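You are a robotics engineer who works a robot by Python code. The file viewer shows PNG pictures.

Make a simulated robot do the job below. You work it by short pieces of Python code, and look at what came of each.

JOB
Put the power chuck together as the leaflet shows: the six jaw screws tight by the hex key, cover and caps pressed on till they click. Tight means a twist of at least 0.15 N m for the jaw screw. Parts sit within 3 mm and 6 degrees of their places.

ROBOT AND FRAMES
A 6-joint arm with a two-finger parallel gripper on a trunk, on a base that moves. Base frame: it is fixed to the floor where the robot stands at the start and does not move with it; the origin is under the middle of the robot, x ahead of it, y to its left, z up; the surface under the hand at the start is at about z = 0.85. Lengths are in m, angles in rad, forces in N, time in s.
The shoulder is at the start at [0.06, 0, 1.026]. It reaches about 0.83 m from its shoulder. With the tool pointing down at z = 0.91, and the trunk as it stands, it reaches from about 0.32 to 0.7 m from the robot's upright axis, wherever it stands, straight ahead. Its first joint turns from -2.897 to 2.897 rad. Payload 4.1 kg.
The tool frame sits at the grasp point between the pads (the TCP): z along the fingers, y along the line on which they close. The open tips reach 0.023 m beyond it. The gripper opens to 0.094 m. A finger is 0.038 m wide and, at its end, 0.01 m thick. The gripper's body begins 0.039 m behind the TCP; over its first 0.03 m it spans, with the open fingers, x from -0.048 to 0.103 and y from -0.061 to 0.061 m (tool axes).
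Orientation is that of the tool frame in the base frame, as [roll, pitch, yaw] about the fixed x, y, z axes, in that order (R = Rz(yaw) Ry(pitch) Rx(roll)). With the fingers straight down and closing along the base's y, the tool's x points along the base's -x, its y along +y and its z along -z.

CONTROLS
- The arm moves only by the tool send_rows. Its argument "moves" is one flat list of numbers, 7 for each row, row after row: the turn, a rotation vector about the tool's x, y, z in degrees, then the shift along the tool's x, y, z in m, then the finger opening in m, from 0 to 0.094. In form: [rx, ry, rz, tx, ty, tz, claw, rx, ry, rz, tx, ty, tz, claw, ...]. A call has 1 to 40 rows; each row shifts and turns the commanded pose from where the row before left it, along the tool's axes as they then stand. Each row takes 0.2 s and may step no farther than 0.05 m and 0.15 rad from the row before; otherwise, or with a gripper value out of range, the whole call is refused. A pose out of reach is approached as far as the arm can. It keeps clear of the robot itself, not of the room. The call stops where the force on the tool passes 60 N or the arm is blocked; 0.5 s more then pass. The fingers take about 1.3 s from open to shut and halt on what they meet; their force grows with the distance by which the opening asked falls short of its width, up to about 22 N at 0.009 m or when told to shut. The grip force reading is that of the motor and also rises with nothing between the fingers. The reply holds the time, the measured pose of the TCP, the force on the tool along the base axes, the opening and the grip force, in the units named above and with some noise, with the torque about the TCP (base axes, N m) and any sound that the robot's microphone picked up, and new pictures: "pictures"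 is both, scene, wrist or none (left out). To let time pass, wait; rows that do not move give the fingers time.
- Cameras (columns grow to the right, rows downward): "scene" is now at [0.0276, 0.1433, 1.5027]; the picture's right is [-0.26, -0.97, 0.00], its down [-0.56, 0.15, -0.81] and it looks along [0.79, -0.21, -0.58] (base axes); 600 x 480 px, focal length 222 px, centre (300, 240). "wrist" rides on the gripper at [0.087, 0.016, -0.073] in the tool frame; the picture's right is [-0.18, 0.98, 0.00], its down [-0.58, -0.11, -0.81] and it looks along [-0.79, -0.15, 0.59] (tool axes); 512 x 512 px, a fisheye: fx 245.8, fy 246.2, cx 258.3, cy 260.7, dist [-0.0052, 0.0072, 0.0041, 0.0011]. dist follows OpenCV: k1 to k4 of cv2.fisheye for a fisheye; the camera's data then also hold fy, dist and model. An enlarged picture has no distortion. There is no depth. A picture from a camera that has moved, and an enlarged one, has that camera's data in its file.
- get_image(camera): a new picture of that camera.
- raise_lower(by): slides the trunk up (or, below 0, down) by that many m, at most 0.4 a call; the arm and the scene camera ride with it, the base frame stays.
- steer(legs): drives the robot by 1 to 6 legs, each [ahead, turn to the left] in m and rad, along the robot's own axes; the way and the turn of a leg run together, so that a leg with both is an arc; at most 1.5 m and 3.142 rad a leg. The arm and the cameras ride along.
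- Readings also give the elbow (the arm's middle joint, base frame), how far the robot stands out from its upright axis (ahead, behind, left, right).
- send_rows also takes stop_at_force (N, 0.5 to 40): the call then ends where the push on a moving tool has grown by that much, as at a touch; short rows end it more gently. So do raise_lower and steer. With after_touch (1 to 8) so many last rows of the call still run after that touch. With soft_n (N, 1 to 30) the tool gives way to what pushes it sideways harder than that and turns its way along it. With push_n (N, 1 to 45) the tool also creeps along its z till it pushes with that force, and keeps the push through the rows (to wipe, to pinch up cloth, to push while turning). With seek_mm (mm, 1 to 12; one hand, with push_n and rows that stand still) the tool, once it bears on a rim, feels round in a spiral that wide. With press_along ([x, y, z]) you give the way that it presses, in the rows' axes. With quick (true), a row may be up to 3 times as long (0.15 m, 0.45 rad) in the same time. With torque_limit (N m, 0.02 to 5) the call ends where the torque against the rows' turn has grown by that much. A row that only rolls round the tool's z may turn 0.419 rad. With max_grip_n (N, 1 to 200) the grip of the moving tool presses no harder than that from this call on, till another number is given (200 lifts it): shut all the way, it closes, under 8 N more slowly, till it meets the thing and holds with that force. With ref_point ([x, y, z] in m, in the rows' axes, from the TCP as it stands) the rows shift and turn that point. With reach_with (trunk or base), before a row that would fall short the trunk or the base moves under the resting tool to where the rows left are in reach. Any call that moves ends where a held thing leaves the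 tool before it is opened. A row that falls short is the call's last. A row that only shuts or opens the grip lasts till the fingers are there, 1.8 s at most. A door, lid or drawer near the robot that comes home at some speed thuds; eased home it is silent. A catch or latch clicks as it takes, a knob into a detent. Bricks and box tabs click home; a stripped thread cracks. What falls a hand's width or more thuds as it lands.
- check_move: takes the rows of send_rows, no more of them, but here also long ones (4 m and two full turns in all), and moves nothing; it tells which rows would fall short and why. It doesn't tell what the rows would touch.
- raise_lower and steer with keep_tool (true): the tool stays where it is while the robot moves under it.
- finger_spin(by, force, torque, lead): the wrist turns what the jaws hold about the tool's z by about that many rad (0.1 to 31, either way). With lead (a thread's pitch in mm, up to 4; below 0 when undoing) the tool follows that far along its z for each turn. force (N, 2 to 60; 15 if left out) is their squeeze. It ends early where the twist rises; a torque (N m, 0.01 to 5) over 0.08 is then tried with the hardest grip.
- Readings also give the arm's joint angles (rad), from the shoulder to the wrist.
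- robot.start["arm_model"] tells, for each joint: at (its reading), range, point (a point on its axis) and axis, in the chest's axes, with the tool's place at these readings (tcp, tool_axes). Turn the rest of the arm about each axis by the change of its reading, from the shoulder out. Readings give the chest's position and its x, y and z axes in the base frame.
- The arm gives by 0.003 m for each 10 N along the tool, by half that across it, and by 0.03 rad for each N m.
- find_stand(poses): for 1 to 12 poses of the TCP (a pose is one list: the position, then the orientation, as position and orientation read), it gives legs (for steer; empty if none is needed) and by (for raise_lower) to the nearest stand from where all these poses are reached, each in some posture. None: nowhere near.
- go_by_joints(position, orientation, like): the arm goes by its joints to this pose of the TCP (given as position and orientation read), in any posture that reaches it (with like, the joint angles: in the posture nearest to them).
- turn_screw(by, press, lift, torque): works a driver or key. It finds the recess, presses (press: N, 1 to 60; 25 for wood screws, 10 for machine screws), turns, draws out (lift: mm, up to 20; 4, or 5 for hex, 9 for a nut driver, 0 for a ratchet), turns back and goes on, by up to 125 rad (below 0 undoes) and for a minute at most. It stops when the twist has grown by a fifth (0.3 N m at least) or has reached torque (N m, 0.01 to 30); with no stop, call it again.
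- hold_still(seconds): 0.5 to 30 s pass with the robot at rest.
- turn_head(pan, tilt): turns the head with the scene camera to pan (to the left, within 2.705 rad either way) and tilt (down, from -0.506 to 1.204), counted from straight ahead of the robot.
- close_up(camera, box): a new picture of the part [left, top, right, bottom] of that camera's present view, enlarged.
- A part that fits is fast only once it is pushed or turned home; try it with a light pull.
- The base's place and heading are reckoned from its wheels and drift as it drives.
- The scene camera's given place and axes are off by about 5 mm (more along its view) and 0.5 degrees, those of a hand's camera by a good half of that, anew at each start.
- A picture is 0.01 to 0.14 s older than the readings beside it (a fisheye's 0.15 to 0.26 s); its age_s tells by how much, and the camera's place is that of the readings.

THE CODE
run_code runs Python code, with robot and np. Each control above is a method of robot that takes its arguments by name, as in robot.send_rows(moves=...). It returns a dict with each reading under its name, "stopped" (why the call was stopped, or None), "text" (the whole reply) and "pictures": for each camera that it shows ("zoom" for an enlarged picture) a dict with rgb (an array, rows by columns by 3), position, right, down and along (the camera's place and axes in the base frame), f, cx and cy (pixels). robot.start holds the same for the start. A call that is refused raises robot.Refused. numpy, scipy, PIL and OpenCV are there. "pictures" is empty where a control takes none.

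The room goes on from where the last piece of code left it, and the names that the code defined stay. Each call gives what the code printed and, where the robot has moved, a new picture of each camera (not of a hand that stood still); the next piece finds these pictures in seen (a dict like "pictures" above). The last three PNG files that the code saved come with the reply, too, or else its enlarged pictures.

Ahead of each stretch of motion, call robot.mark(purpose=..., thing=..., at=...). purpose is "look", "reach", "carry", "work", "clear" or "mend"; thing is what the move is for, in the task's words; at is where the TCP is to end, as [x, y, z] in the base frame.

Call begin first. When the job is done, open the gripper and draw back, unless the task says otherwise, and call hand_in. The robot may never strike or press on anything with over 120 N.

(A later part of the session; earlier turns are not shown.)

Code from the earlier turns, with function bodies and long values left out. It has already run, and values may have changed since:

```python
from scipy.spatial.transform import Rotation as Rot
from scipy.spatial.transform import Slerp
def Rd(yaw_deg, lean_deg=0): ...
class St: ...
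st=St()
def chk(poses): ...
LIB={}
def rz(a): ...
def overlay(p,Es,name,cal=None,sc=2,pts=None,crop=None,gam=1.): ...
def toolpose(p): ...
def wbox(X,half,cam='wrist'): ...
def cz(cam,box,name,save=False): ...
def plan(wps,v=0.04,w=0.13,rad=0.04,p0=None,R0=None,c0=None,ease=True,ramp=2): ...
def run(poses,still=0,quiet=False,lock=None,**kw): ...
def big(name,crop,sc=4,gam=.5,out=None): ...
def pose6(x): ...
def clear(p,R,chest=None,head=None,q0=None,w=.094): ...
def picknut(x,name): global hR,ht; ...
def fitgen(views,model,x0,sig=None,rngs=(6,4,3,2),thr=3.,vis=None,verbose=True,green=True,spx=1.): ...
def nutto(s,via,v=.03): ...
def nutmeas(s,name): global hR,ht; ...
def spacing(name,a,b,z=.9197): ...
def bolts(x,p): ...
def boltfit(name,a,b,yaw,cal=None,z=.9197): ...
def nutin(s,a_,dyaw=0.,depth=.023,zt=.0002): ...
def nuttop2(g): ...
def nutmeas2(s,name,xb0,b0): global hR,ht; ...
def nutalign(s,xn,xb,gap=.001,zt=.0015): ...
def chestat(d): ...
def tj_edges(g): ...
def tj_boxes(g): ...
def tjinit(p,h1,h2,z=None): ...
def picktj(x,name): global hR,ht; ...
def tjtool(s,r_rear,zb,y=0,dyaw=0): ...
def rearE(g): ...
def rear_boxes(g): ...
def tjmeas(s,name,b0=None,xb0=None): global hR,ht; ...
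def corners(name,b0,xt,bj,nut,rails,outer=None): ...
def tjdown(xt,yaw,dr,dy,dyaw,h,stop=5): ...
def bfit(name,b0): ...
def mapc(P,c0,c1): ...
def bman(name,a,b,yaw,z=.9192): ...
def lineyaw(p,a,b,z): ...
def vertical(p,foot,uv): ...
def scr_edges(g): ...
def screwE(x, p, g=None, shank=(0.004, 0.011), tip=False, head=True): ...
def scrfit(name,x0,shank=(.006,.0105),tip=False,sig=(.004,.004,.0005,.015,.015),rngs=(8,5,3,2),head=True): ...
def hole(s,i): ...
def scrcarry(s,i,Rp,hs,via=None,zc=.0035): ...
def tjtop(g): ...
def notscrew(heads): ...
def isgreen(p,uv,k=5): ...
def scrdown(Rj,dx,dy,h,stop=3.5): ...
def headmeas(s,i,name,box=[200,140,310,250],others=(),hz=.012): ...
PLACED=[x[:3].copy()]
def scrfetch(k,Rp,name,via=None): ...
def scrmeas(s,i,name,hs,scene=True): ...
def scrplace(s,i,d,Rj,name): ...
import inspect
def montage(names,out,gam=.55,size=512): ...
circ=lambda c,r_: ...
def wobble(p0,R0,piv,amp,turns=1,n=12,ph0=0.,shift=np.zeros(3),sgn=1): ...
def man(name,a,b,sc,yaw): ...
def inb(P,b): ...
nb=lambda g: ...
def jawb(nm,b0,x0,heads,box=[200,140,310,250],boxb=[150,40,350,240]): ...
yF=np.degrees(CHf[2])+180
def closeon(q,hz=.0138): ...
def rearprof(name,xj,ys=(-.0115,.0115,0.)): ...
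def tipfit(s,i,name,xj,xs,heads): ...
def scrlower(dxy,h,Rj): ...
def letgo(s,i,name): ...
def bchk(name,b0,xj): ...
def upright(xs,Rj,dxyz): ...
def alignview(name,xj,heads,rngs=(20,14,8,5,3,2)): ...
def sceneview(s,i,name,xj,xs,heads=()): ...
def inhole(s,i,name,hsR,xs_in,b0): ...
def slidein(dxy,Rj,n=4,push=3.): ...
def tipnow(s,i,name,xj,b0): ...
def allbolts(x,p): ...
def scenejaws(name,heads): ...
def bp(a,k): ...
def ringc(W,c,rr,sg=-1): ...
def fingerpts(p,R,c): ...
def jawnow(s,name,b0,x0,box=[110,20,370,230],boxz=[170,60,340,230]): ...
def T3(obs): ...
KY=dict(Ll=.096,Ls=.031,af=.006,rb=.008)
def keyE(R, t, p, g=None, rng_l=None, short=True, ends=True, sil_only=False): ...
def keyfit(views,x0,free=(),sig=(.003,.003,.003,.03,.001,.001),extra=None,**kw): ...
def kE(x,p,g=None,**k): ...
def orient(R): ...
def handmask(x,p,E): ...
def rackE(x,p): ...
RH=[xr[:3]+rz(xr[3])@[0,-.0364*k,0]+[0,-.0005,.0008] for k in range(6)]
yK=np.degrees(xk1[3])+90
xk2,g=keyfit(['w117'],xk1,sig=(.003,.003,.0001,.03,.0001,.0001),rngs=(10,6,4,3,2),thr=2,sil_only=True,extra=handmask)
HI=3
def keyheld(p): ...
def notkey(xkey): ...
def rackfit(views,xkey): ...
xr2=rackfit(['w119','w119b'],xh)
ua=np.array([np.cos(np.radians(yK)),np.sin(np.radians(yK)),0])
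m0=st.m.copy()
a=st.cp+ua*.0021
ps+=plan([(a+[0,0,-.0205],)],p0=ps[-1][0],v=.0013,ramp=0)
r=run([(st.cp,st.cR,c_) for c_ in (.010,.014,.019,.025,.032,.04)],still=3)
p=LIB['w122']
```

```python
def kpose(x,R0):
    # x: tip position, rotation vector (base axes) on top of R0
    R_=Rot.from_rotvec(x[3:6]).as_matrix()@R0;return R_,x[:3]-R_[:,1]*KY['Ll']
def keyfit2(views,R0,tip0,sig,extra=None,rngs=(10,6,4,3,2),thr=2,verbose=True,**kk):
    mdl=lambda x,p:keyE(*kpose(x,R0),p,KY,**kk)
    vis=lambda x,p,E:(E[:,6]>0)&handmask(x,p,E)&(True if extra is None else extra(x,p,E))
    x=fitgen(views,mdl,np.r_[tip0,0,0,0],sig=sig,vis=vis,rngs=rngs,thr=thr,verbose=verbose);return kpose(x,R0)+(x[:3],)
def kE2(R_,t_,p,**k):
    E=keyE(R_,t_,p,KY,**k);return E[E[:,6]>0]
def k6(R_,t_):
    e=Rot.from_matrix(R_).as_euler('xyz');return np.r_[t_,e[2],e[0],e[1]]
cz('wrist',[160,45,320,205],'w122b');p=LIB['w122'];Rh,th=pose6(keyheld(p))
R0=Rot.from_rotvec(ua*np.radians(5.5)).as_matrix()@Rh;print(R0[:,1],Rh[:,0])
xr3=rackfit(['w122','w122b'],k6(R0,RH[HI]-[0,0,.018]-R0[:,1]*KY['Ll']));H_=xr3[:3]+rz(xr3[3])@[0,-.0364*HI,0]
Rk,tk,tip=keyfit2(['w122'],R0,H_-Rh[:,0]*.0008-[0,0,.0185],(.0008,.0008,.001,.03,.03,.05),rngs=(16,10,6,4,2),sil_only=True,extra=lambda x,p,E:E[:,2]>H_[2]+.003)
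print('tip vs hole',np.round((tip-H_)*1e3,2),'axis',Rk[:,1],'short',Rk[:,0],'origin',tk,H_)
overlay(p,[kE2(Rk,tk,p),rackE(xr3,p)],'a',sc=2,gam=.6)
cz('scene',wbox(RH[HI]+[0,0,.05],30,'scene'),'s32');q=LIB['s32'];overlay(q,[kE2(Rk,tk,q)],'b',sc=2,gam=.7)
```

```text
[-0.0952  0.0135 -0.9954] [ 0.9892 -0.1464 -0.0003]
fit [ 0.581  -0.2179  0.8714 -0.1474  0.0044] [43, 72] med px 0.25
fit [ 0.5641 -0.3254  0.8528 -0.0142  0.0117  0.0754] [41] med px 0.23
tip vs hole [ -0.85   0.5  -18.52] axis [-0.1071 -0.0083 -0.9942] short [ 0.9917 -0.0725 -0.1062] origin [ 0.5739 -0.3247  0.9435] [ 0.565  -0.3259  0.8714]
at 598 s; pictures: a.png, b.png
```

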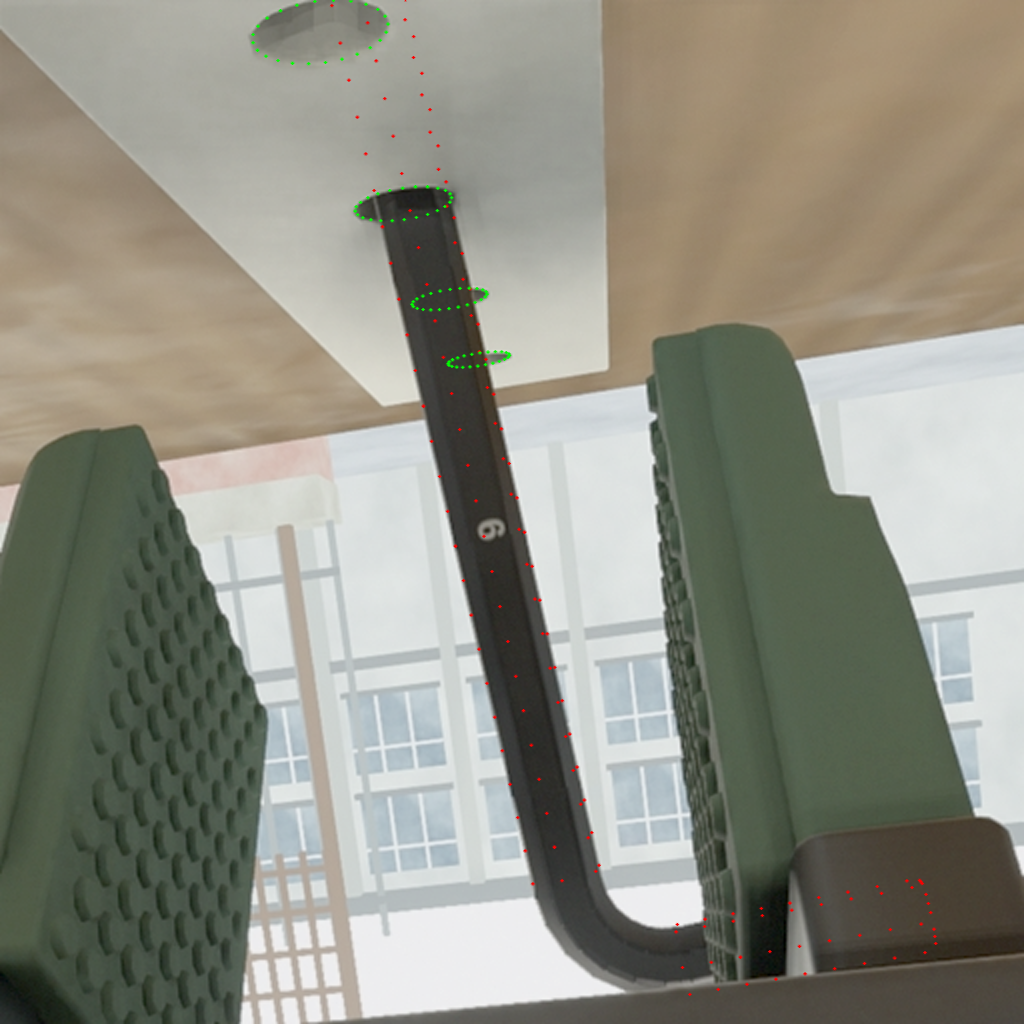

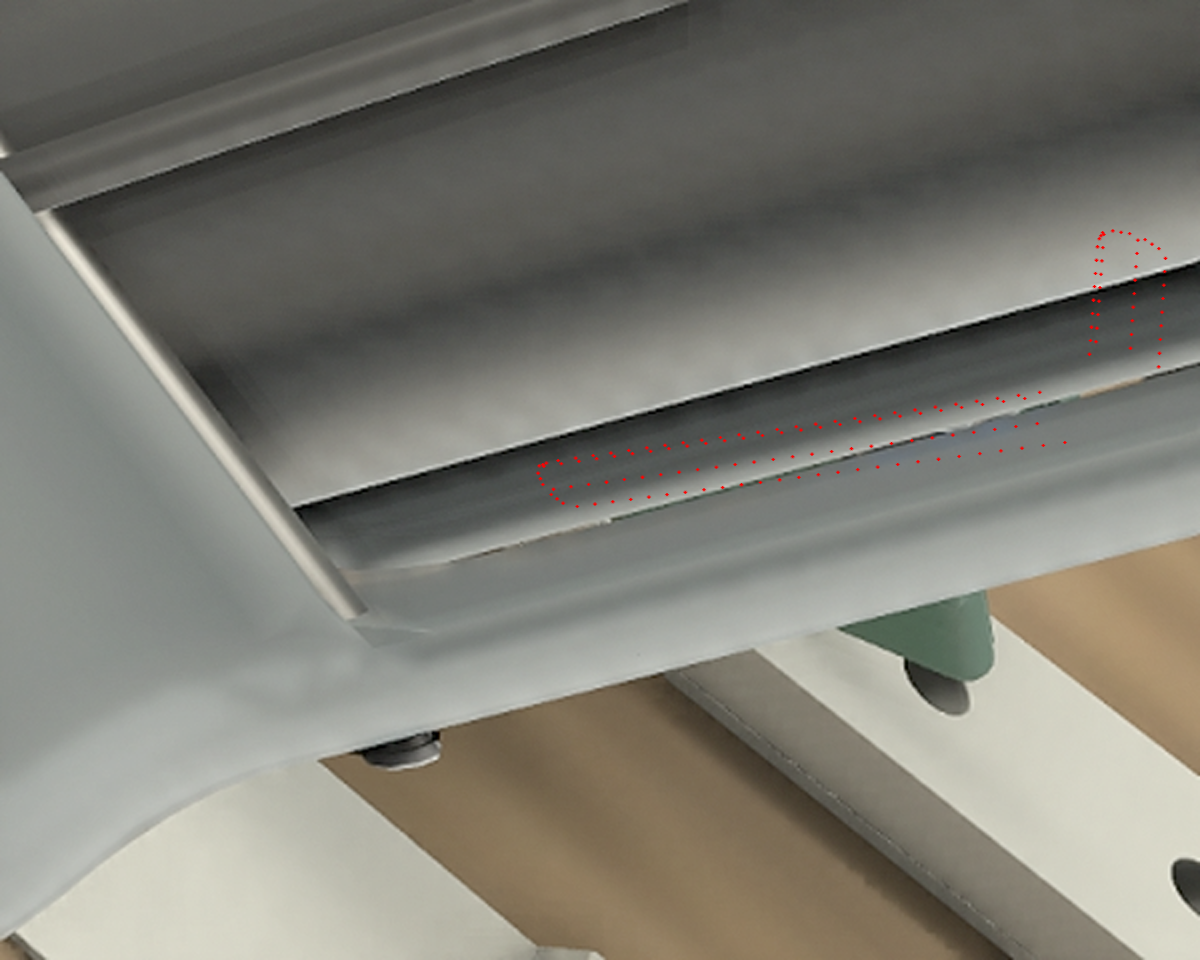

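```python
def gripframe(Rk):
    z=Rk[:,1];x=-Rk[:,0];return np.c_[x,np.cross(z,x),z]
ZK=-.004
Rk_=Rot.from_rotvec([.007,-.0,-.04]).as_matrix()@Rk;R3=gripframe(Rk_);tk_=tip-Rk_[:,1]*KY['Ll'];T3_=tk_-R3[:,2]*ZK;pre=T3_-R3[:,2]*.046
p0=st.cp.copy();Ra0=st.cR.copy();sl=Slerp([0,1],Rot.from_matrix([Ra0,R3]))
ps=plan([(p0+ua*.026+[0,0,.014],Ra0,.04),(p0+ua*.036+[.004,0,.066],sl(.35).as_matrix(),.036),(pre+[0,0,.008],sl(.92).as_matrix(),.03),(pre,R3,.03)],v=.016,w=.12,rad=.018,ramp=1)
def keypts(Rk,tk): return tk+np.vstack([np.c_[np.zeros(24),np.linspace(0,KY['Ll'],24),np.zeros(24)],np.c_[np.linspace(0,KY['Ls'],9),np.zeros(9),np.zeros(9)]])@Rk.T
def handdist(p,R,c,P):
    L=(P-p)@R
    def box(lo,hi): return np.linalg.norm(np.maximum(0,np.maximum(np.array(lo)-L,L-np.array(hi))),axis=1).min()
    return min(box([-.019,c/2,-.04],[.019,c/2+.015,.0235]),box([-.019,-c/2-.015,-.04],[.019,-c/2,.0235]),box([-.05,-.061,-.1],[.05,.061,-.039]),box([0,-.002,-.115],[.108,.034,-.056]))
P=keypts(Rk,tk);print(len(ps),[round(handdist(p,R,c_,P)*1e3-3.5,1) for p,R,c_ in ps]);chk(ps);print([np.round(clear(p,R,w=c_)[3],2).tolist() for p,R,c_ in ps[::5]])
```

```text
18 [np.float64(6.1), np.float64(9.2), np.float64(11.3), np.float64(15.6), np.float64(21.5), np.float64(25.3), np.float64(27.6), np.float64(29.0), np.float64(29.2), np.float64(27.9), np.float64(25.6), np.float64(23.9), np.float64(23.2), np.float64(23.9), np.float64(25.0), np.float64(23.2), np.float64(21.4), np.float64(19.2)]
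every row is in reach
[[1.03, 0.88, 0.0, 1.74, -1.4, 0.72, 2.38], [1.04, 0.69, 0.0, 1.85, -1.16, 0.55, 1.75], [1.15, 0.67, 0.0, 1.71, -0.43, 0.55, 0.44], [1.24, 0.83, 0.0, 1.38, -0.1, 0.93, -0.44]]
at 598 s; pictures: scene, wrist
```

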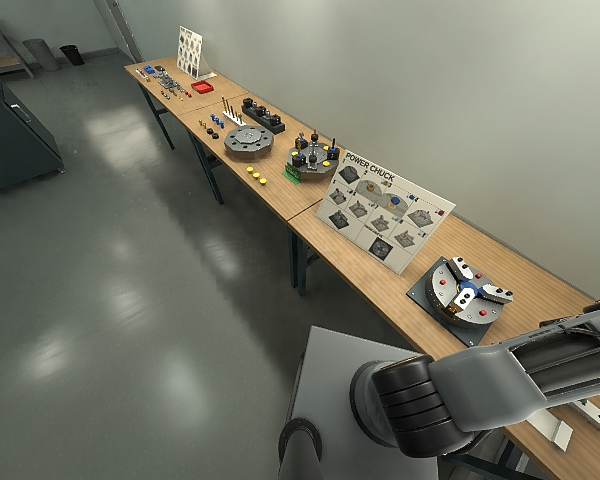

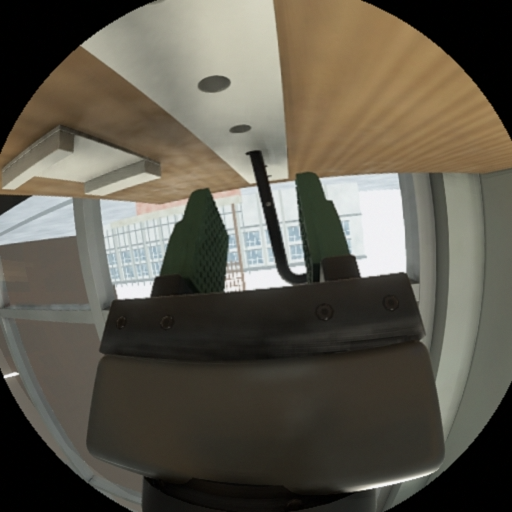

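```python
robot.mark(purpose='reach',thing='hex key',at=list(T3_))
r=run(ps,still=3)
cz('wrist',[195,80,335,240],'w123');cz('wrist',[130,40,370,200],'w123b');p=LIB['w123']
xr4=rackfit(['w123','w123b'],k6(Rk,tk));H4=xr4[:3]+rz(xr4[3])@[0,-.0364*HI,0];print(H4,H_)
# bring the earlier side view into this picture's frame by the hole
q=dict(LIB['w122']);q['position']=np.array(q['position'])+(H4-H_);LIB['w122m']=q
Rk2,tk2,tip2=keyfit2(['w123','w122m'],Rk,tip+(H4-H_),(.001,.001,.001,.03,.03,.08),rngs=(16,10,6,4,2),sil_only=True,extra=lambda x,p,E:E[:,2]>H4[2]+.003)
print('tip vs hole',np.round((tip2-H4)*1e3,2),'axis',Rk2[:,1],'short',Rk2[:,0],'origin',tk2)
overlay(p,[kE2(Rk2,tk2,p),rackE(xr4,p)],'a',sc=2,gam=.6);overlay(q,[kE2(Rk2,tk2,q)],'b',sc=2,gam=.6)
```

```text
t 601.8 p [ 0.5776 -0.3259  0.9856] yaw 173.29 z-axis [-0.1062  0.0005 -0.9943] F [0.1, 0.2, 0.2] T [-0.02, 0.03, 0.01] w 0.0305 gf 0.0  
   > mean force: [-0.42, 0.04, -0.28]
   cam-cmd [-1.5 -0.4  0.6] tcp-cmd [-1.9  0.   0.6] deg [-0.17 -0.06 -0.26] q [1.248, 0.885, 0.0, 1.288, -0.086, 1.047, -0.611] chest z 1.1533
fit [ 0.5813 -0.2184  0.8698 -0.1481  0.0044] [94, 130] med px 0.24
[ 0.5652 -0.3264  0.8698] [ 0.565  -0.3259  0.8714]
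fit [ 0.5641 -0.3274  0.8523  0.0574 -0.0114  0.1336] [41, 42] med px 0.07
tip vs hole [ -1.08  -0.98 -17.52] axis [-0.0975  0.0352 -0.9946] short [ 0.9933  0.0661 -0.095 ] origin [ 0.573  -0.3306  0.943 ]
at 602 s; pictures: scene, wrist, a.png, b.png
```

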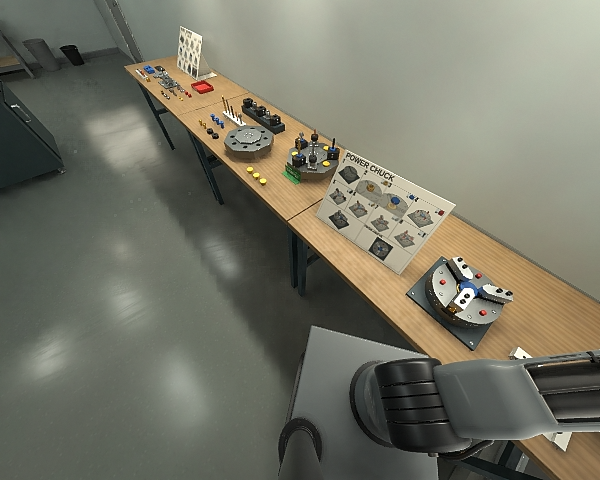

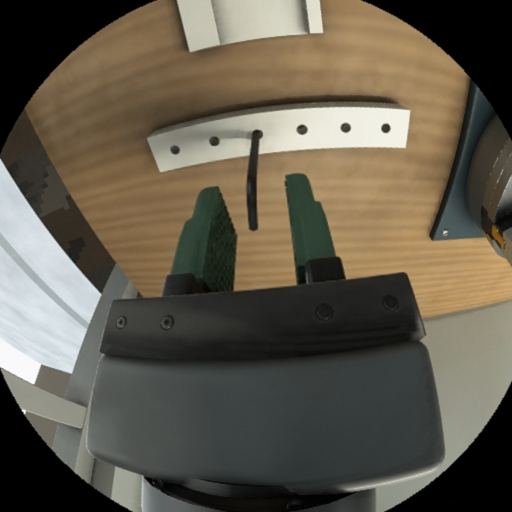

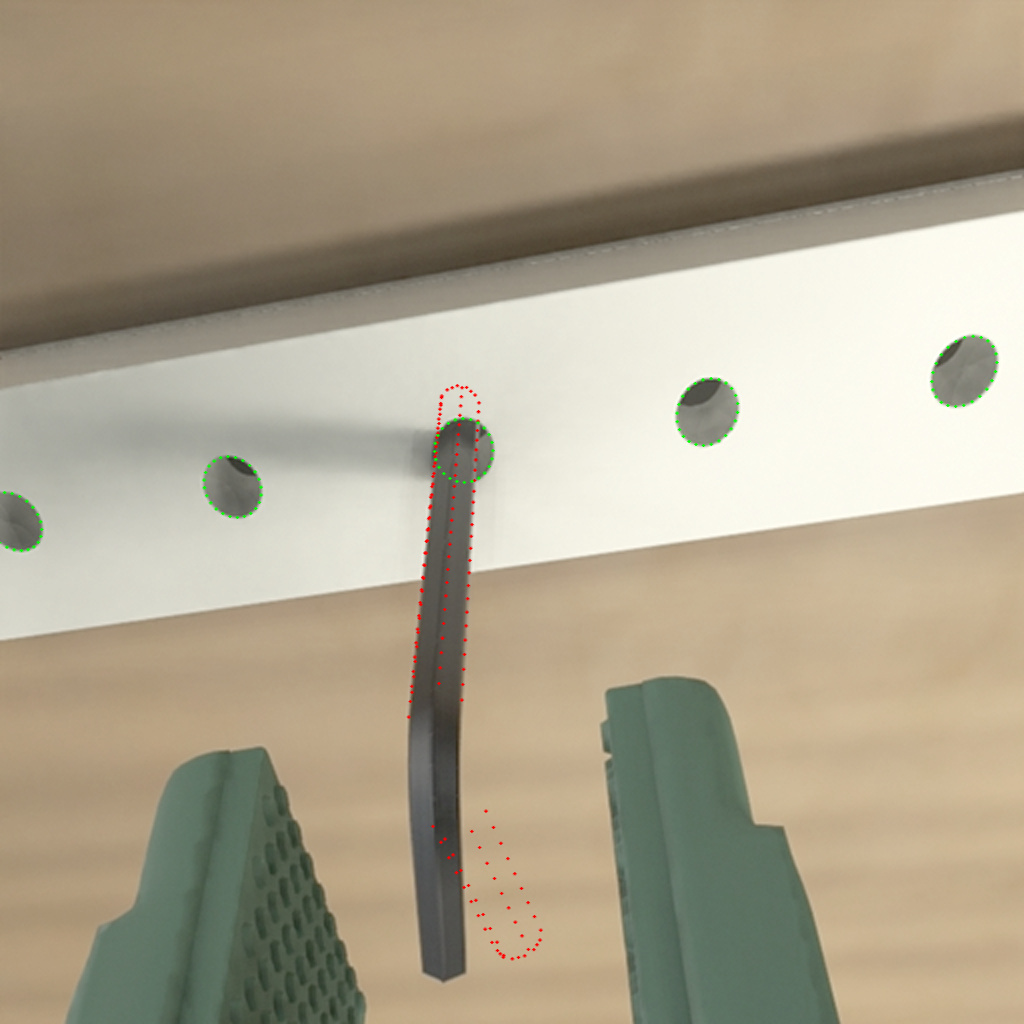

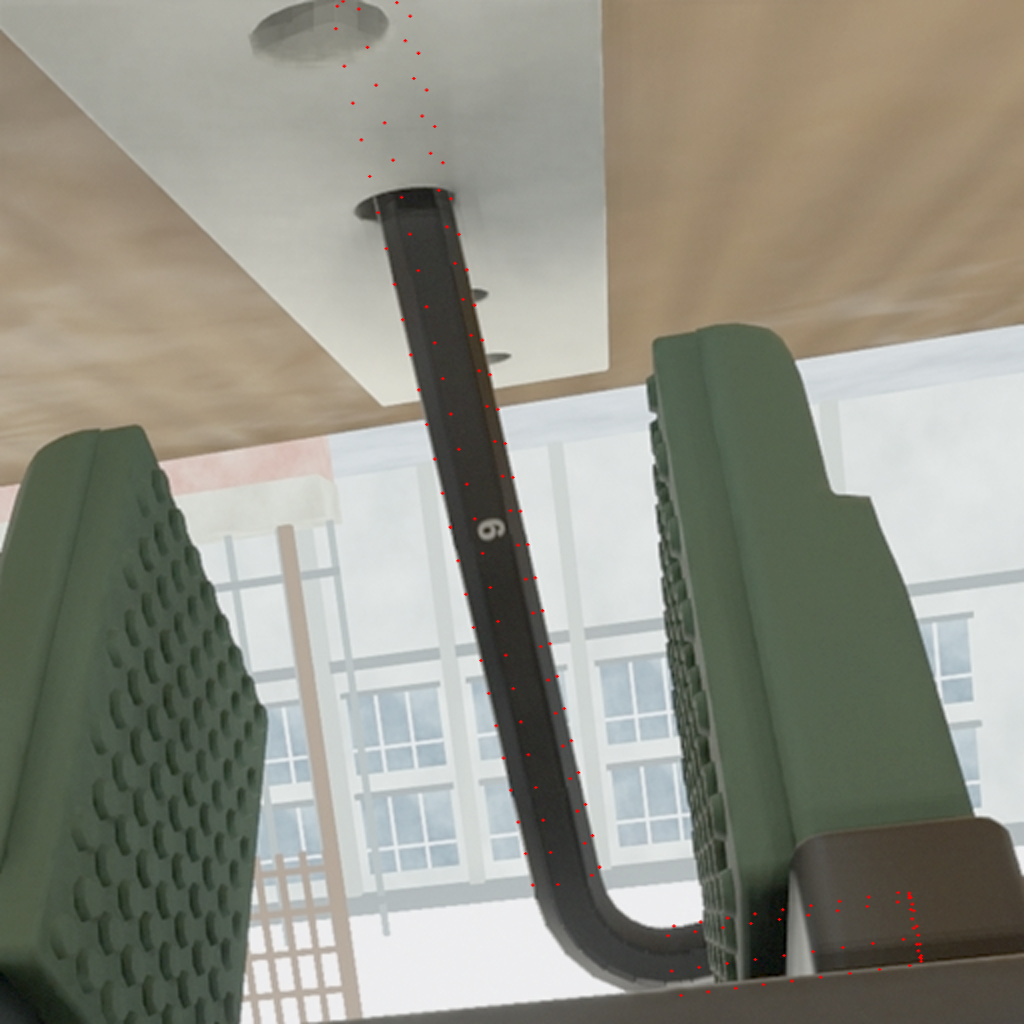

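```python
R0=Rot.from_rotvec(-Rk2[:,1]*np.radians(-14)).as_matrix()@Rk2
Rk2,tk2,tip2=keyfit2(['w123','w122m'],R0,tip2,(.001,.001,.001,.03,.03,.08),rngs=(12,8,6,4,2),sil_only=True,extra=lambda x,p,E:E[:,2]>H4[2]+.003)
print('tip vs hole',np.round((tip2-H4)*1e3,2),'axis',Rk2[:,1],'short',Rk2[:,0],'origin',tk2)
overlay(p,[kE2(Rk2,tk2,p),rackE(xr4,p)],'a',sc=2,gam=.6);overlay(q,[kE2(Rk2,tk2,q)],'b',sc=2,gam=.6)
```

```text
fit [ 0.5643 -0.3269  0.8533 -0.0115  0.0044 -0.124 ] [39, 41] med px 0.44
tip vs hole [ -0.86  -0.54 -16.54] axis [-0.0975  0.0359 -0.9946] short [ 0.9489 -0.2981 -0.1038] origin [ 0.5732 -0.3302  0.944 ]
at 602 s; pictures: a.png, b.png
```

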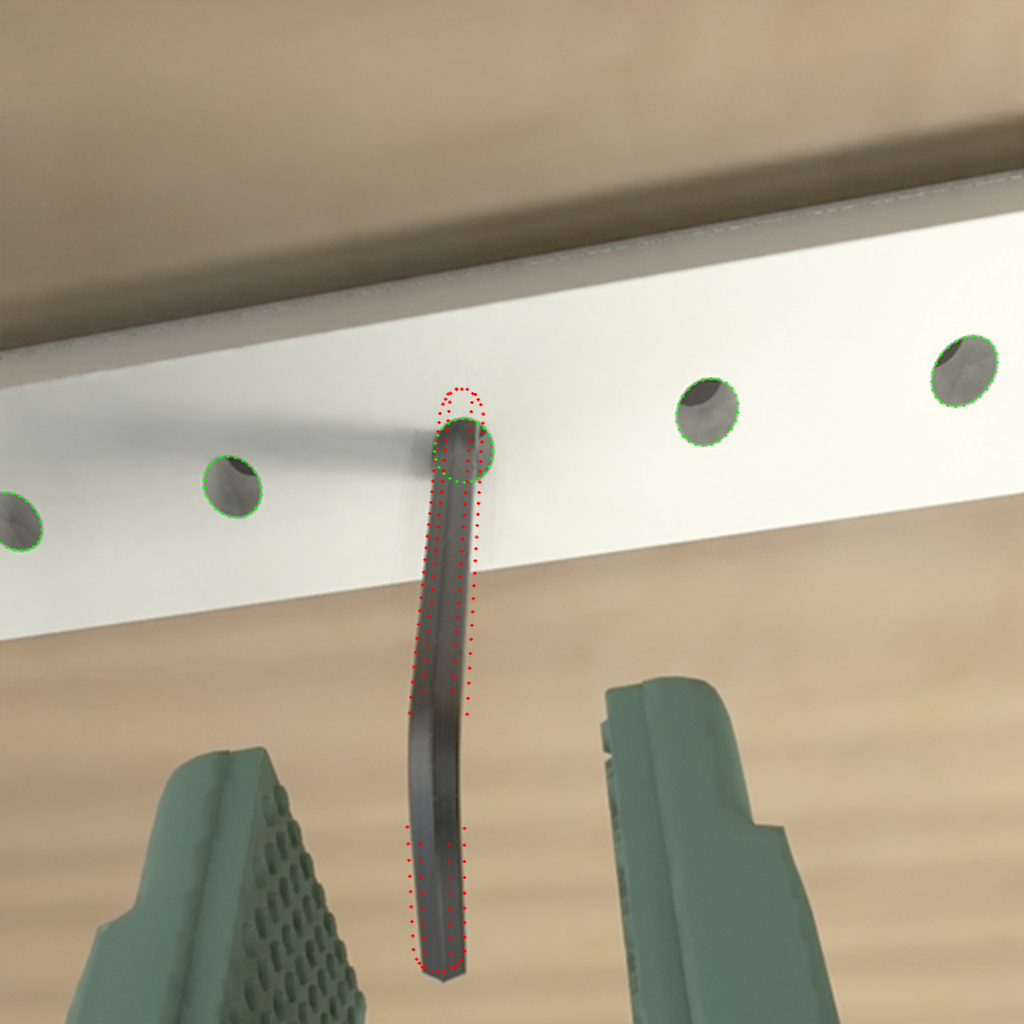

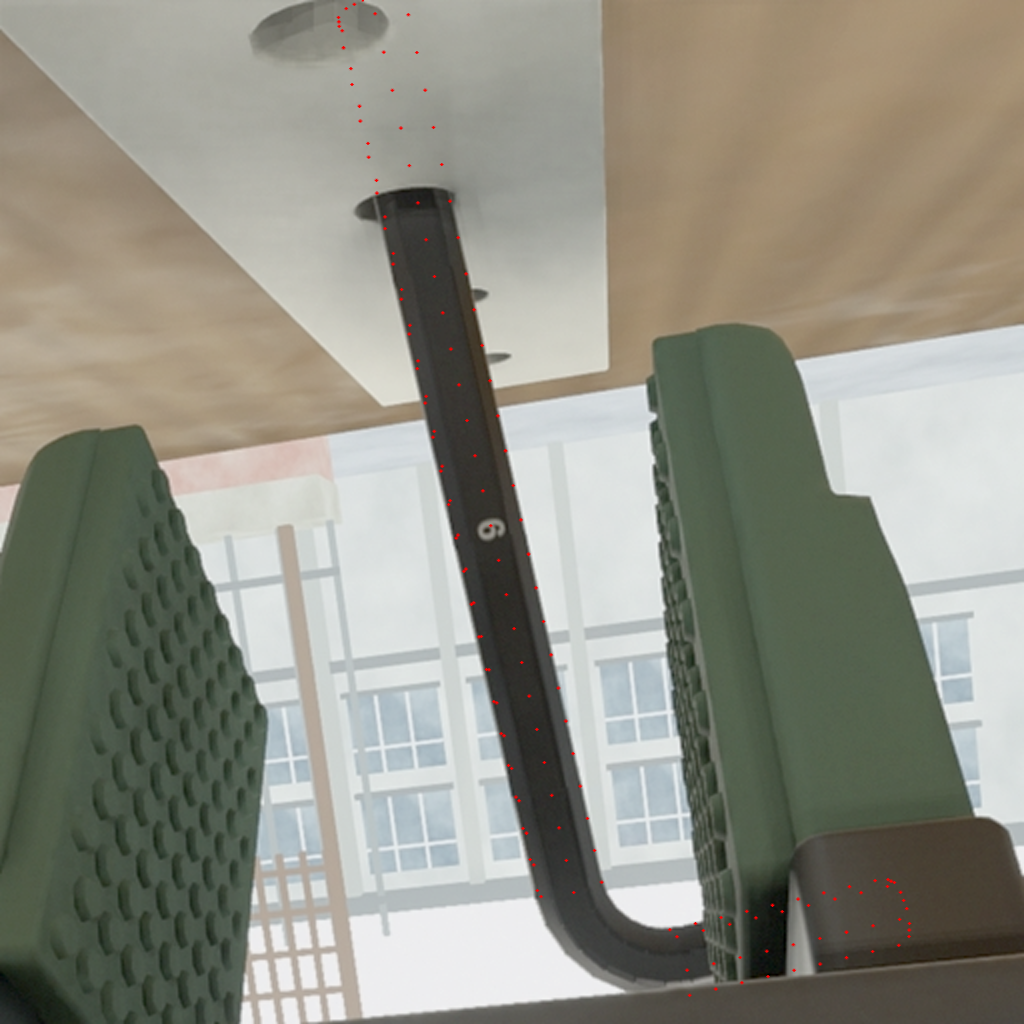

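```python
src=inspect.getsource(keyE).replace("np.radians(30+60*np.arange(6))","np.radians(g['ph']+60*np.arange(6))");KY['ph']=0.
import linecache as _lc;_lc.cache['keyE_src']=(len(src),None,src.splitlines(True),'keyE_src');exec(compile(src,'keyE_src','exec'))
KY['Ls']=.032
Rk2,tk2,tip2=keyfit2(['w123','w122m'],Rk2,tip2,(.001,.001,.001,.03,.03,.08),rngs=(8,6,4,2),sil_only=True,extra=lambda x,p,E:E[:,2]>H4[2]+.003)
print('tip vs hole',np.round((tip2-H4)*1e3,2),'axis',Rk2[:,1],'short',Rk2[:,0],'origin',tk2)
overlay(p,[kE2(Rk2,tk2,p)],'a',sc=3,gam=.5,crop=(150,170,300,512));overlay(q,[kE2(Rk2,tk2,q)],'b',sc=2,gam=.4,crop=(130,50,400,512))
x_,g_=keyfit(['w117'],xk2,free=('af',),sig=(.003,.003,.0001,.03,.0001,.0001),rngs=(5,3,2),thr=2,sil_only=True,extra=handmask);print(g_);overlay(LIB['w117'],[kE(x_,LIB['w117'],g_)],'c',sc=4,gam=.5,crop=(140,40,280,300))
```

```text
fit [ 0.5642 -0.3275  0.8538 -0.0022 -0.0001  0.0257] [67, 41] med px 0.46
tip vs hole [ -0.97  -1.13 -16.08] axis [-0.0983  0.0312 -0.9947] short [ 0.9562 -0.2738 -0.103 ] origin [ 0.5732 -0.3303  0.9445]
fit [ 0.4374 -0.3339  0.8661 -0.1473 -0.     -0.      0.0056] [60] med px 0.2
{'Ll': 0.0912, 'Ls': 0.032, 'af': np.float64(0.005622252420345143), 'rb': 0.008, 'ph': 0.0}
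at 602 s; pictures: a.png, b.png, c.png
```

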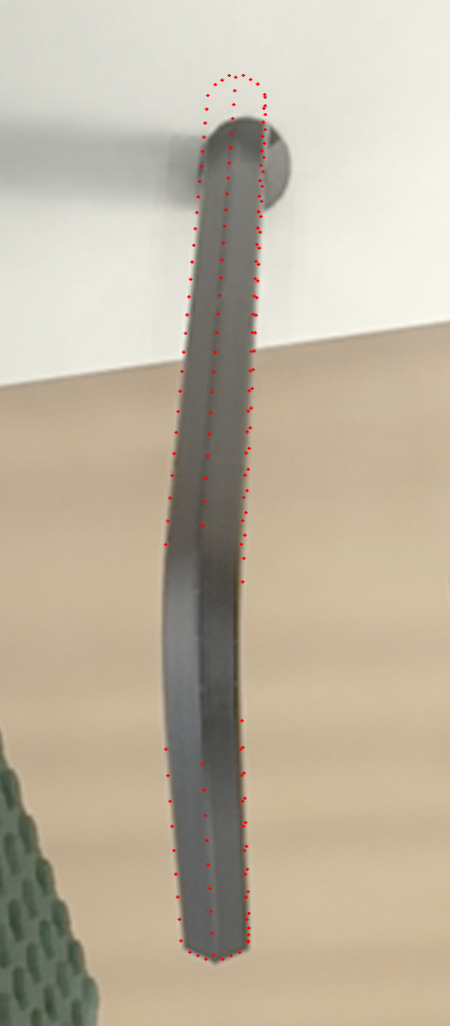

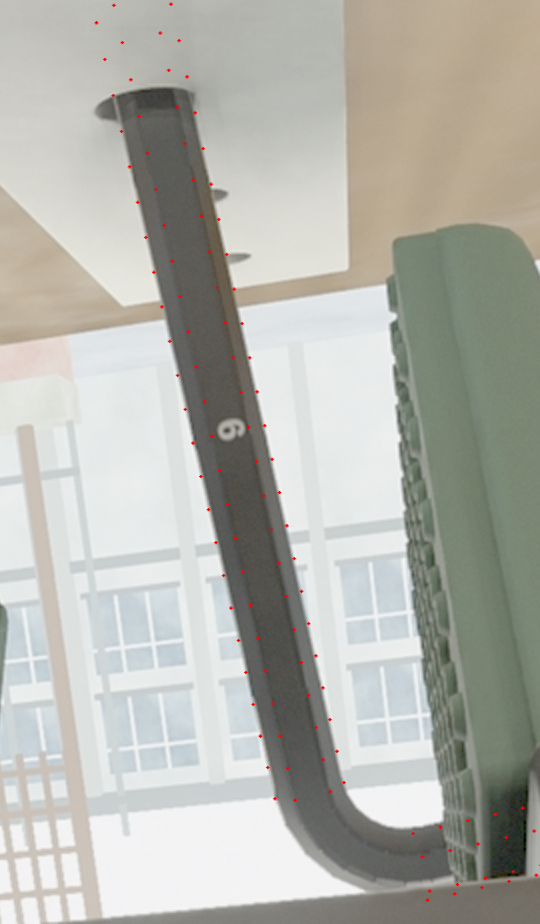

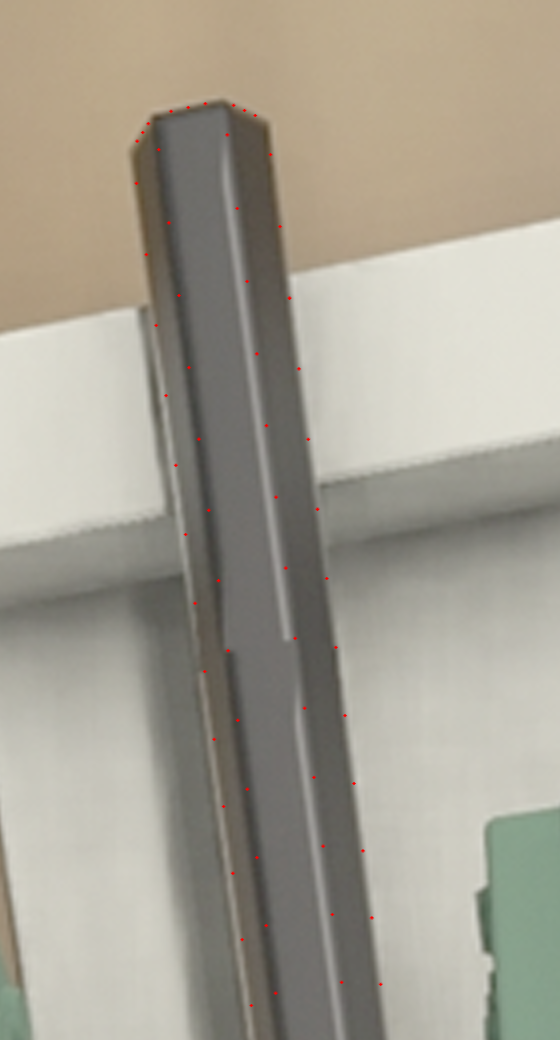

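```python
KY['af']=.00565
Rk2,tk2,tip2=keyfit2(['w123','w122m'],Rk2,tip2,(.001,.001,.001,.03,.03,.08),rngs=(5,3,2),sil_only=True,extra=lambda x,p,E:E[:,2]>H4[2]+.003)
print('tip vs hole',np.round((tip2-H4)*1e3,2),'axis',Rk2[:,1],'short',Rk2[:,0],'origin',tk2)
a_,Ra=toolpose(LIB['w123']);R3=gripframe(Rk2);T3_=tk2-R3[:,2]*ZK
Rn=R3@(Ra.T@st.cR);tgt=st.cp+(T3_-a_)
ps=plan([(tgt-Rn[:,2]*.030,Rn,.026)],v=.007,w=.08,ramp=0);ps+=plan([(tgt,Rn,.02)],p0=ps[-1][0],R0=Rn,c0=.026,v=.008,ramp=1)
print([round(handdist(p-(st.cp-a_),R,c_,keypts(Rk2,tk2))*1e3-3.2,1) for p,R,c_ in ps])
r=run(ps,still=3)
cz('wrist',[200,100,340,290],'w124');cz('wrist',[110,40,390,200],'w124b');p=LIB['w124']
xr5=rackfit(['w124','w124b'],k6(Rk2,tk2));H5=xr5[:3]+rz(xr5[3])@[0,-.0364*HI,0];print(H5-H4)
a_,Ra=toolpose(p);print('origin in tool',np.round((tk2+H5-H4-a_)@Ra*1e3,2),'tip in tool',np.round((tip2+H5-H4-a_)@Ra*1e3,2),'short',Rk2[:,0]@Ra)
overlay(p,[kE2(Rk2,tk2+H5-H4,p),rackE(xr5,p)],'a',sc=2,gam=.6)
```

```text
fit [ 0.5643 -0.3274  0.854   0.004  -0.0012  0.0083] [66, 41] med px 0.25
tip vs hole [ -0.89  -0.98 -15.8 ] axis [-0.0973  0.0343 -0.9947] short [ 0.9586 -0.2655 -0.1029] origin [ 0.5732 -0.3305  0.9448]
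[np.float64(12.2), np.float64(10.1), np.float64(10.0), np.float64(9.4), np.float64(8.6), np.float64(7.9), np.float64(7.1), np.float64(6.8)]
t 604.5 p [ 0.5725 -0.3306  0.9405] yaw 164.48 z-axis [-0.0945  0.0348 -0.9949] F [-0.6, -0.2, 0.0] T [0.0, -0.01, -0.02] w 0.0205 gf 0.1  
   > mean force: [0.09, 0.03, -0.16]
   cam-cmd [-1.7 -1.2 -0.5] tcp-cmd [ 0.  -0.  -1.2] deg [-0.1  -0.18 -0.23] q [1.271, 0.979, 0.0, 1.26, -0.051, 0.995, -0.496] chest z 1.1533
fit [ 0.5807 -0.2177  0.8707 -0.1472  0.0044] [82, 125] med px 0.24
[-0.0005  0.0006  0.0008]
origin in tool [ 0.5   0.75 -5.06] tip in tool [ 0.74  0.65 86.14] short [-1.      0.0007  0.0026]
at 605 s; pictures: scene, wrist, a.png
```

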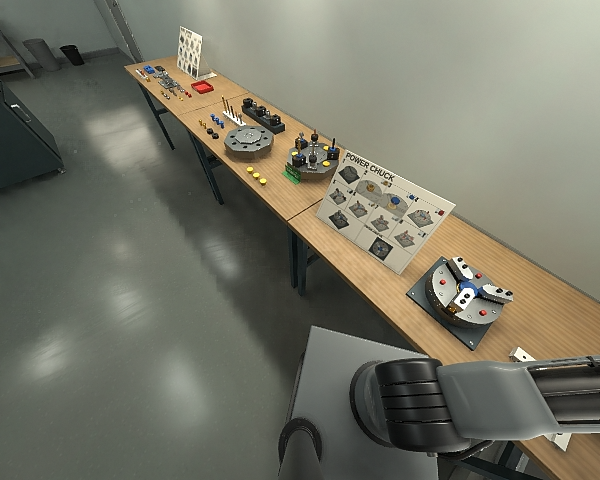

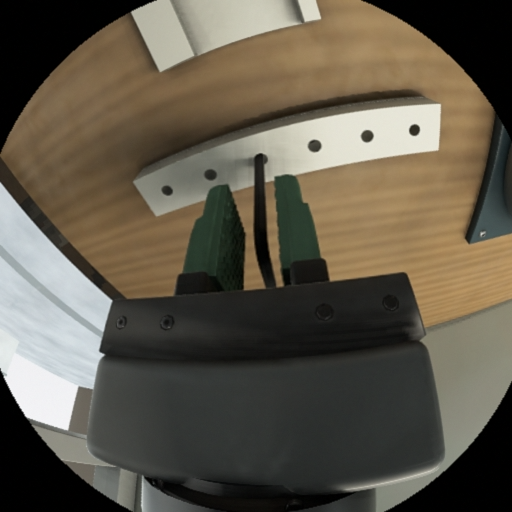

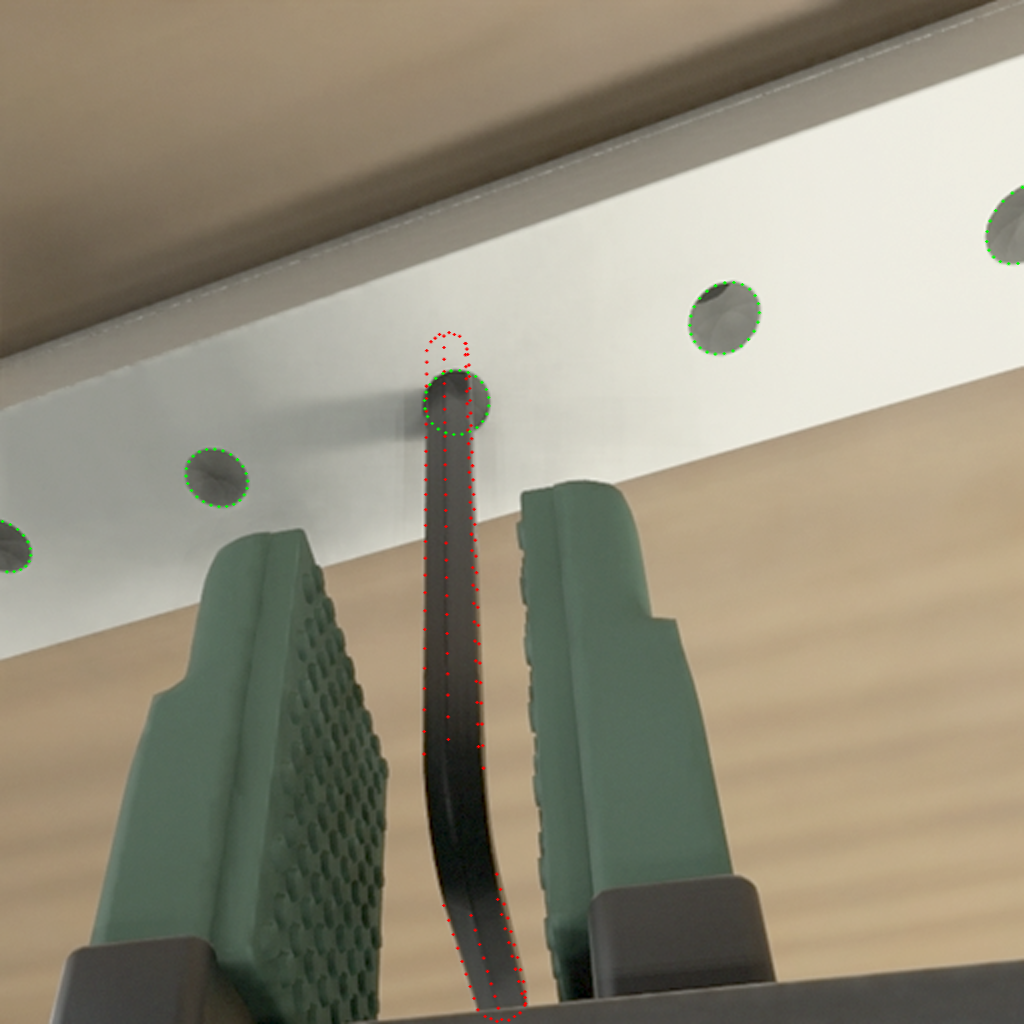

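```python
REG=(st.cp.copy(),st.cR.copy(),st.m.copy(),H5.copy())
a=st.cp+st.cR@[.0003,.0005,0]
r=run([(a,st.cR,.014),(a,st.cR,0.)],still=1,max_grip_n=200);st.claw=0.
cz('wrist',[200,100,340,290],'w125');p=LIB['w125'];a_,Ra=toolpose(p)
Rk3,tk3,tip3=keyfit2(['w125'],Rk2,tip2+H5-H4,(.0005,.001,.0005,.02,.005,.05),rngs=(8,5,3,2),sil_only=True,extra=lambda x,p,E:E[:,2]>H5[2]+.003)
kR2=Ra.T@Rk3;kt2=Ra.T@(tk3-a_);ktip2=Ra.T@(tip3-a_);print('tip in tool',np.round(ktip2*1e3,2),'axis',kR2[:,1]);overlay(p,[kE2(Rk3,tk3,p)],'a',sc=2,gam=.6)
c,out=scenejaws('s30',PLACED)
```

```text
t 606.1 p [ 0.5723 -0.33    0.9405] yaw 164.47 z-axis [-0.0965  0.0365 -0.9947] F [-0.5, -0.2, 0.5] T [0.0, -0.03, 0.0] w 0.0057 gf 22.2  
   > mean force: [0.2, 0.0, 0.35]
   cam-cmd [-0.3 -1.2  1. ] tcp-cmd [-0.2 -0.9  0.8] deg [ 0.03 -0.01 -0.18] q [1.269, 0.976, 0.0, 1.265, -0.051, 0.995, -0.494] chest z 1.1533
fit [ 0.5637 -0.3275  0.8549 -0.      0.     -0.0084] [20] med px 0.22
tip in tool [ 0.09 -0.7  86.13] axis [ 0.0001 -0.0015  1.    ]
fit [ 0.6443 -0.0078  0.9193 -0.1487  0.0747] [106] med px 0.46
F rear [103.47  -0.1 ] yaw 0.35
L rear [100.96   1.16] yaw -0.14
R rear [101.22  -2.11] yaw 0.05
at 606 s; pictures: scene, wrist, a.png
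```

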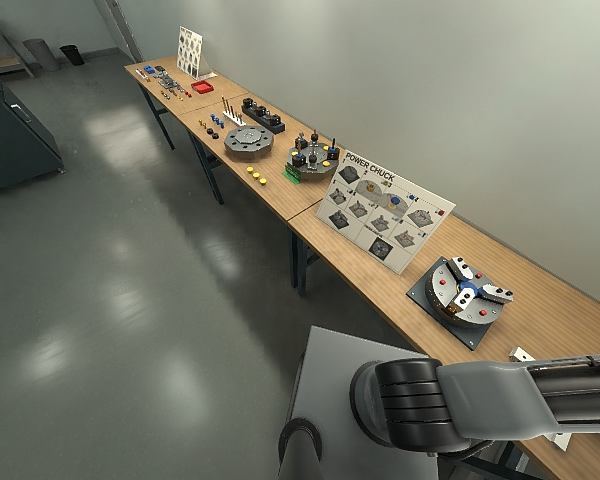

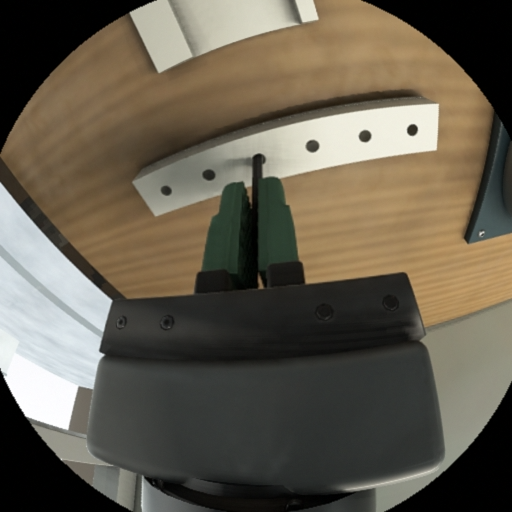

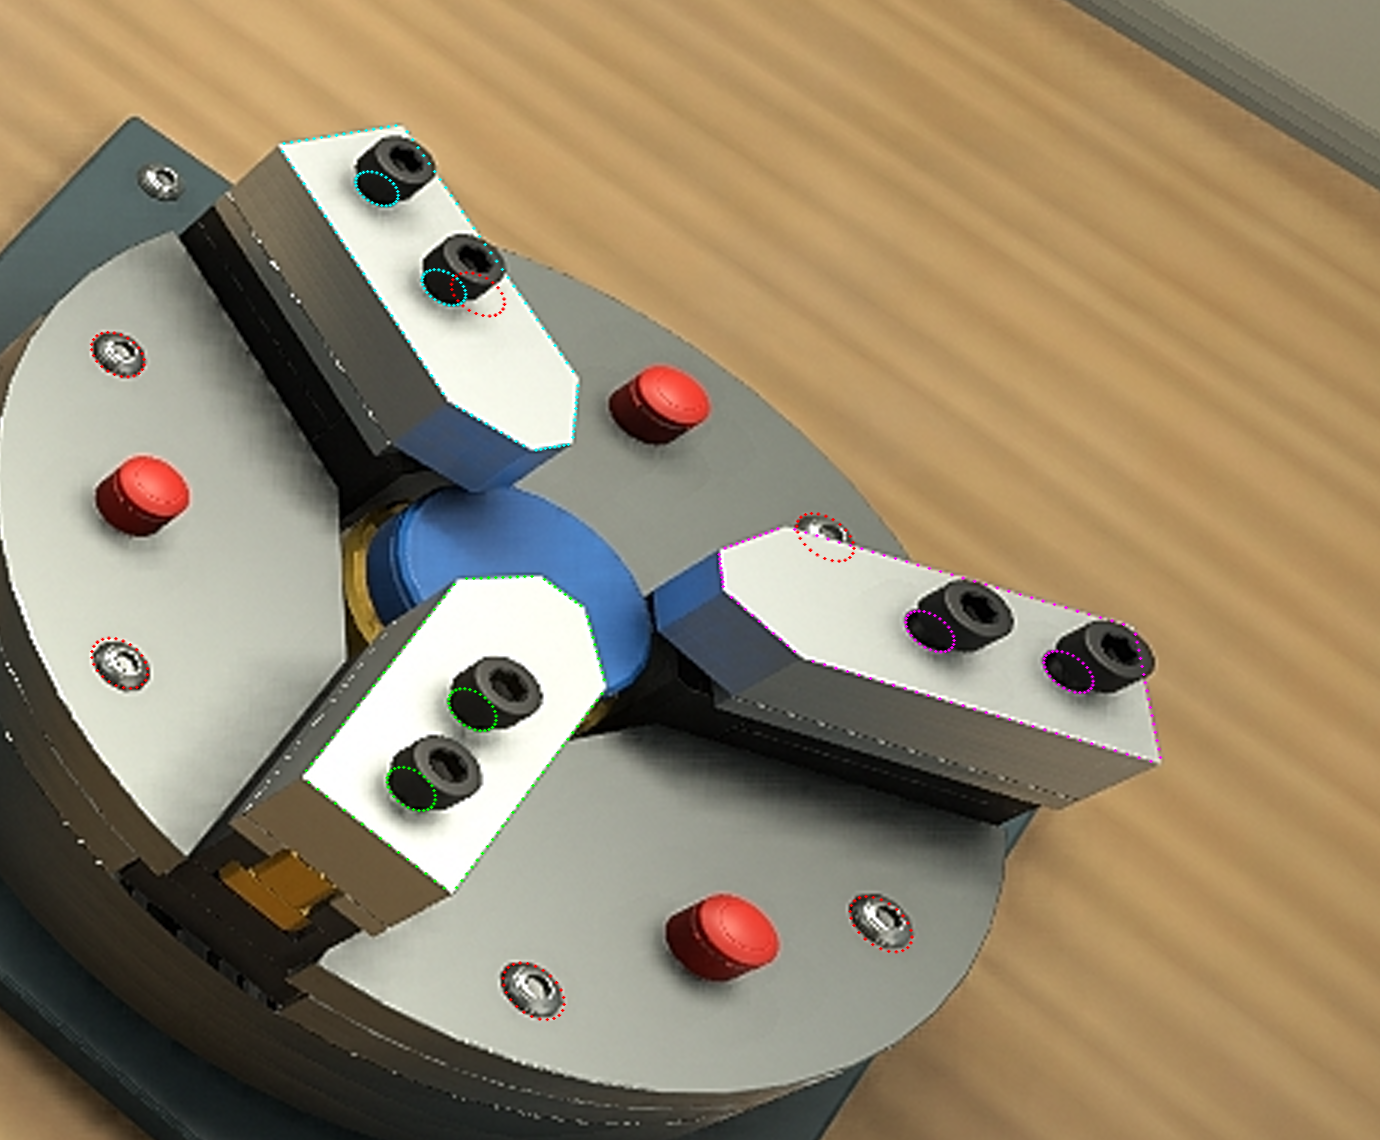

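```python
ktip2=np.array([.0001,-.0005,.0878])
HEAD={('R',0):None,('R',1):None,('F',1):PLACED[2],('F',0):PLACED[3],('L',0):PLACED[4],('L',1):PLACED[5]}
for i in (0,1): HEAD[('R',i)]=np.r_[hole('R',i)[:2],.9765]
PLACED=[HEAD[k].copy() for k in (('R',0),('R',1),('F',1),('F',0),('L',0),('L',1))];print(HEAD)
RF=Rd(yF);Tf=HEAD[('F',0)]+[0,0,.007]-RF@ktip2;p0=st.cp.copy();z_=st.cR[:,2]
ps=plan([(p0-z_*.024,)],v=.007,ramp=1)[:-1]
ps+=plan([(p0-z_*.05,),(np.array([.562,-.13,Tf[2]+.006]),RF),(Tf+[0,-.02,.006],RF),(Tf,RF)],p0=ps[-1][0],v=.024,w=.1,rad=.03,ramp=1)
print(len(ps),np.round([p+R@ktip2 for p,R,c_ in ps[::2]],3).tolist())
robot.mark(purpose='carry',thing='hex key',at=list(Tf))
r=run(ps,still=3)
cz('wrist',[215,105,300,190],'w126');cz('wrist',[170,60,350,240],'w126b');cz('scene',wbox(HEAD[('F',0)]+[0,0,.01],24,'scene'),'w126s')
montage(['w126','w126b'],'a',size=800,gam=.6);big('w126s',(0,0,600,480),2,.7,out='b')
```

```text
{('R', 0): array([ 0.6729, -0.087 ,  0.9765]), ('R', 1): array([ 0.6634, -0.0627,  0.9765]), ('F', 1): array([0.5821, 0.0022, 0.976 ]), ('F', 0): array([0.5571, 0.0062, 0.9762]), ('L', 0): array([0.6963, 0.0616, 0.9777]), ('L', 1): array([0.6788, 0.0424, 0.9765])}
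22 [[0.564, -0.327, 0.856], [0.565, -0.328, 0.868], [0.567, -0.328, 0.885], [0.568, -0.305, 0.914], [0.566, -0.263, 0.932], [0.565, -0.222, 0.949], [0.563, -0.181, 0.967], [0.562, -0.139, 0.984], [0.56, -0.095, 0.989], [0.559, -0.05, 0.989], [0.557, -0.004, 0.986]]
t 611.2 p [0.5583 0.0054 1.0715] yaw 171.40 z-axis [-0.0001 -0.0065 -1.    ] F [-0.9, -2.0, -0.6] T [-0.24, 0.08, 0.02] w 0.0057 gf 21.8  
   > mean force: [-0.47, -2.59, 0.38]
   cam-cmd [ 2.3 -2.6  1.7] tcp-cmd [ 1.9 -2.9  0.2] deg [-0.37  0.   -0.23] q [0.641, 0.206, 0.0, 2.112, -0.007, 0.826, -0.012] chest z 1.1533
at 611 s; pictures: scene, wrist, a.png, b.png
```

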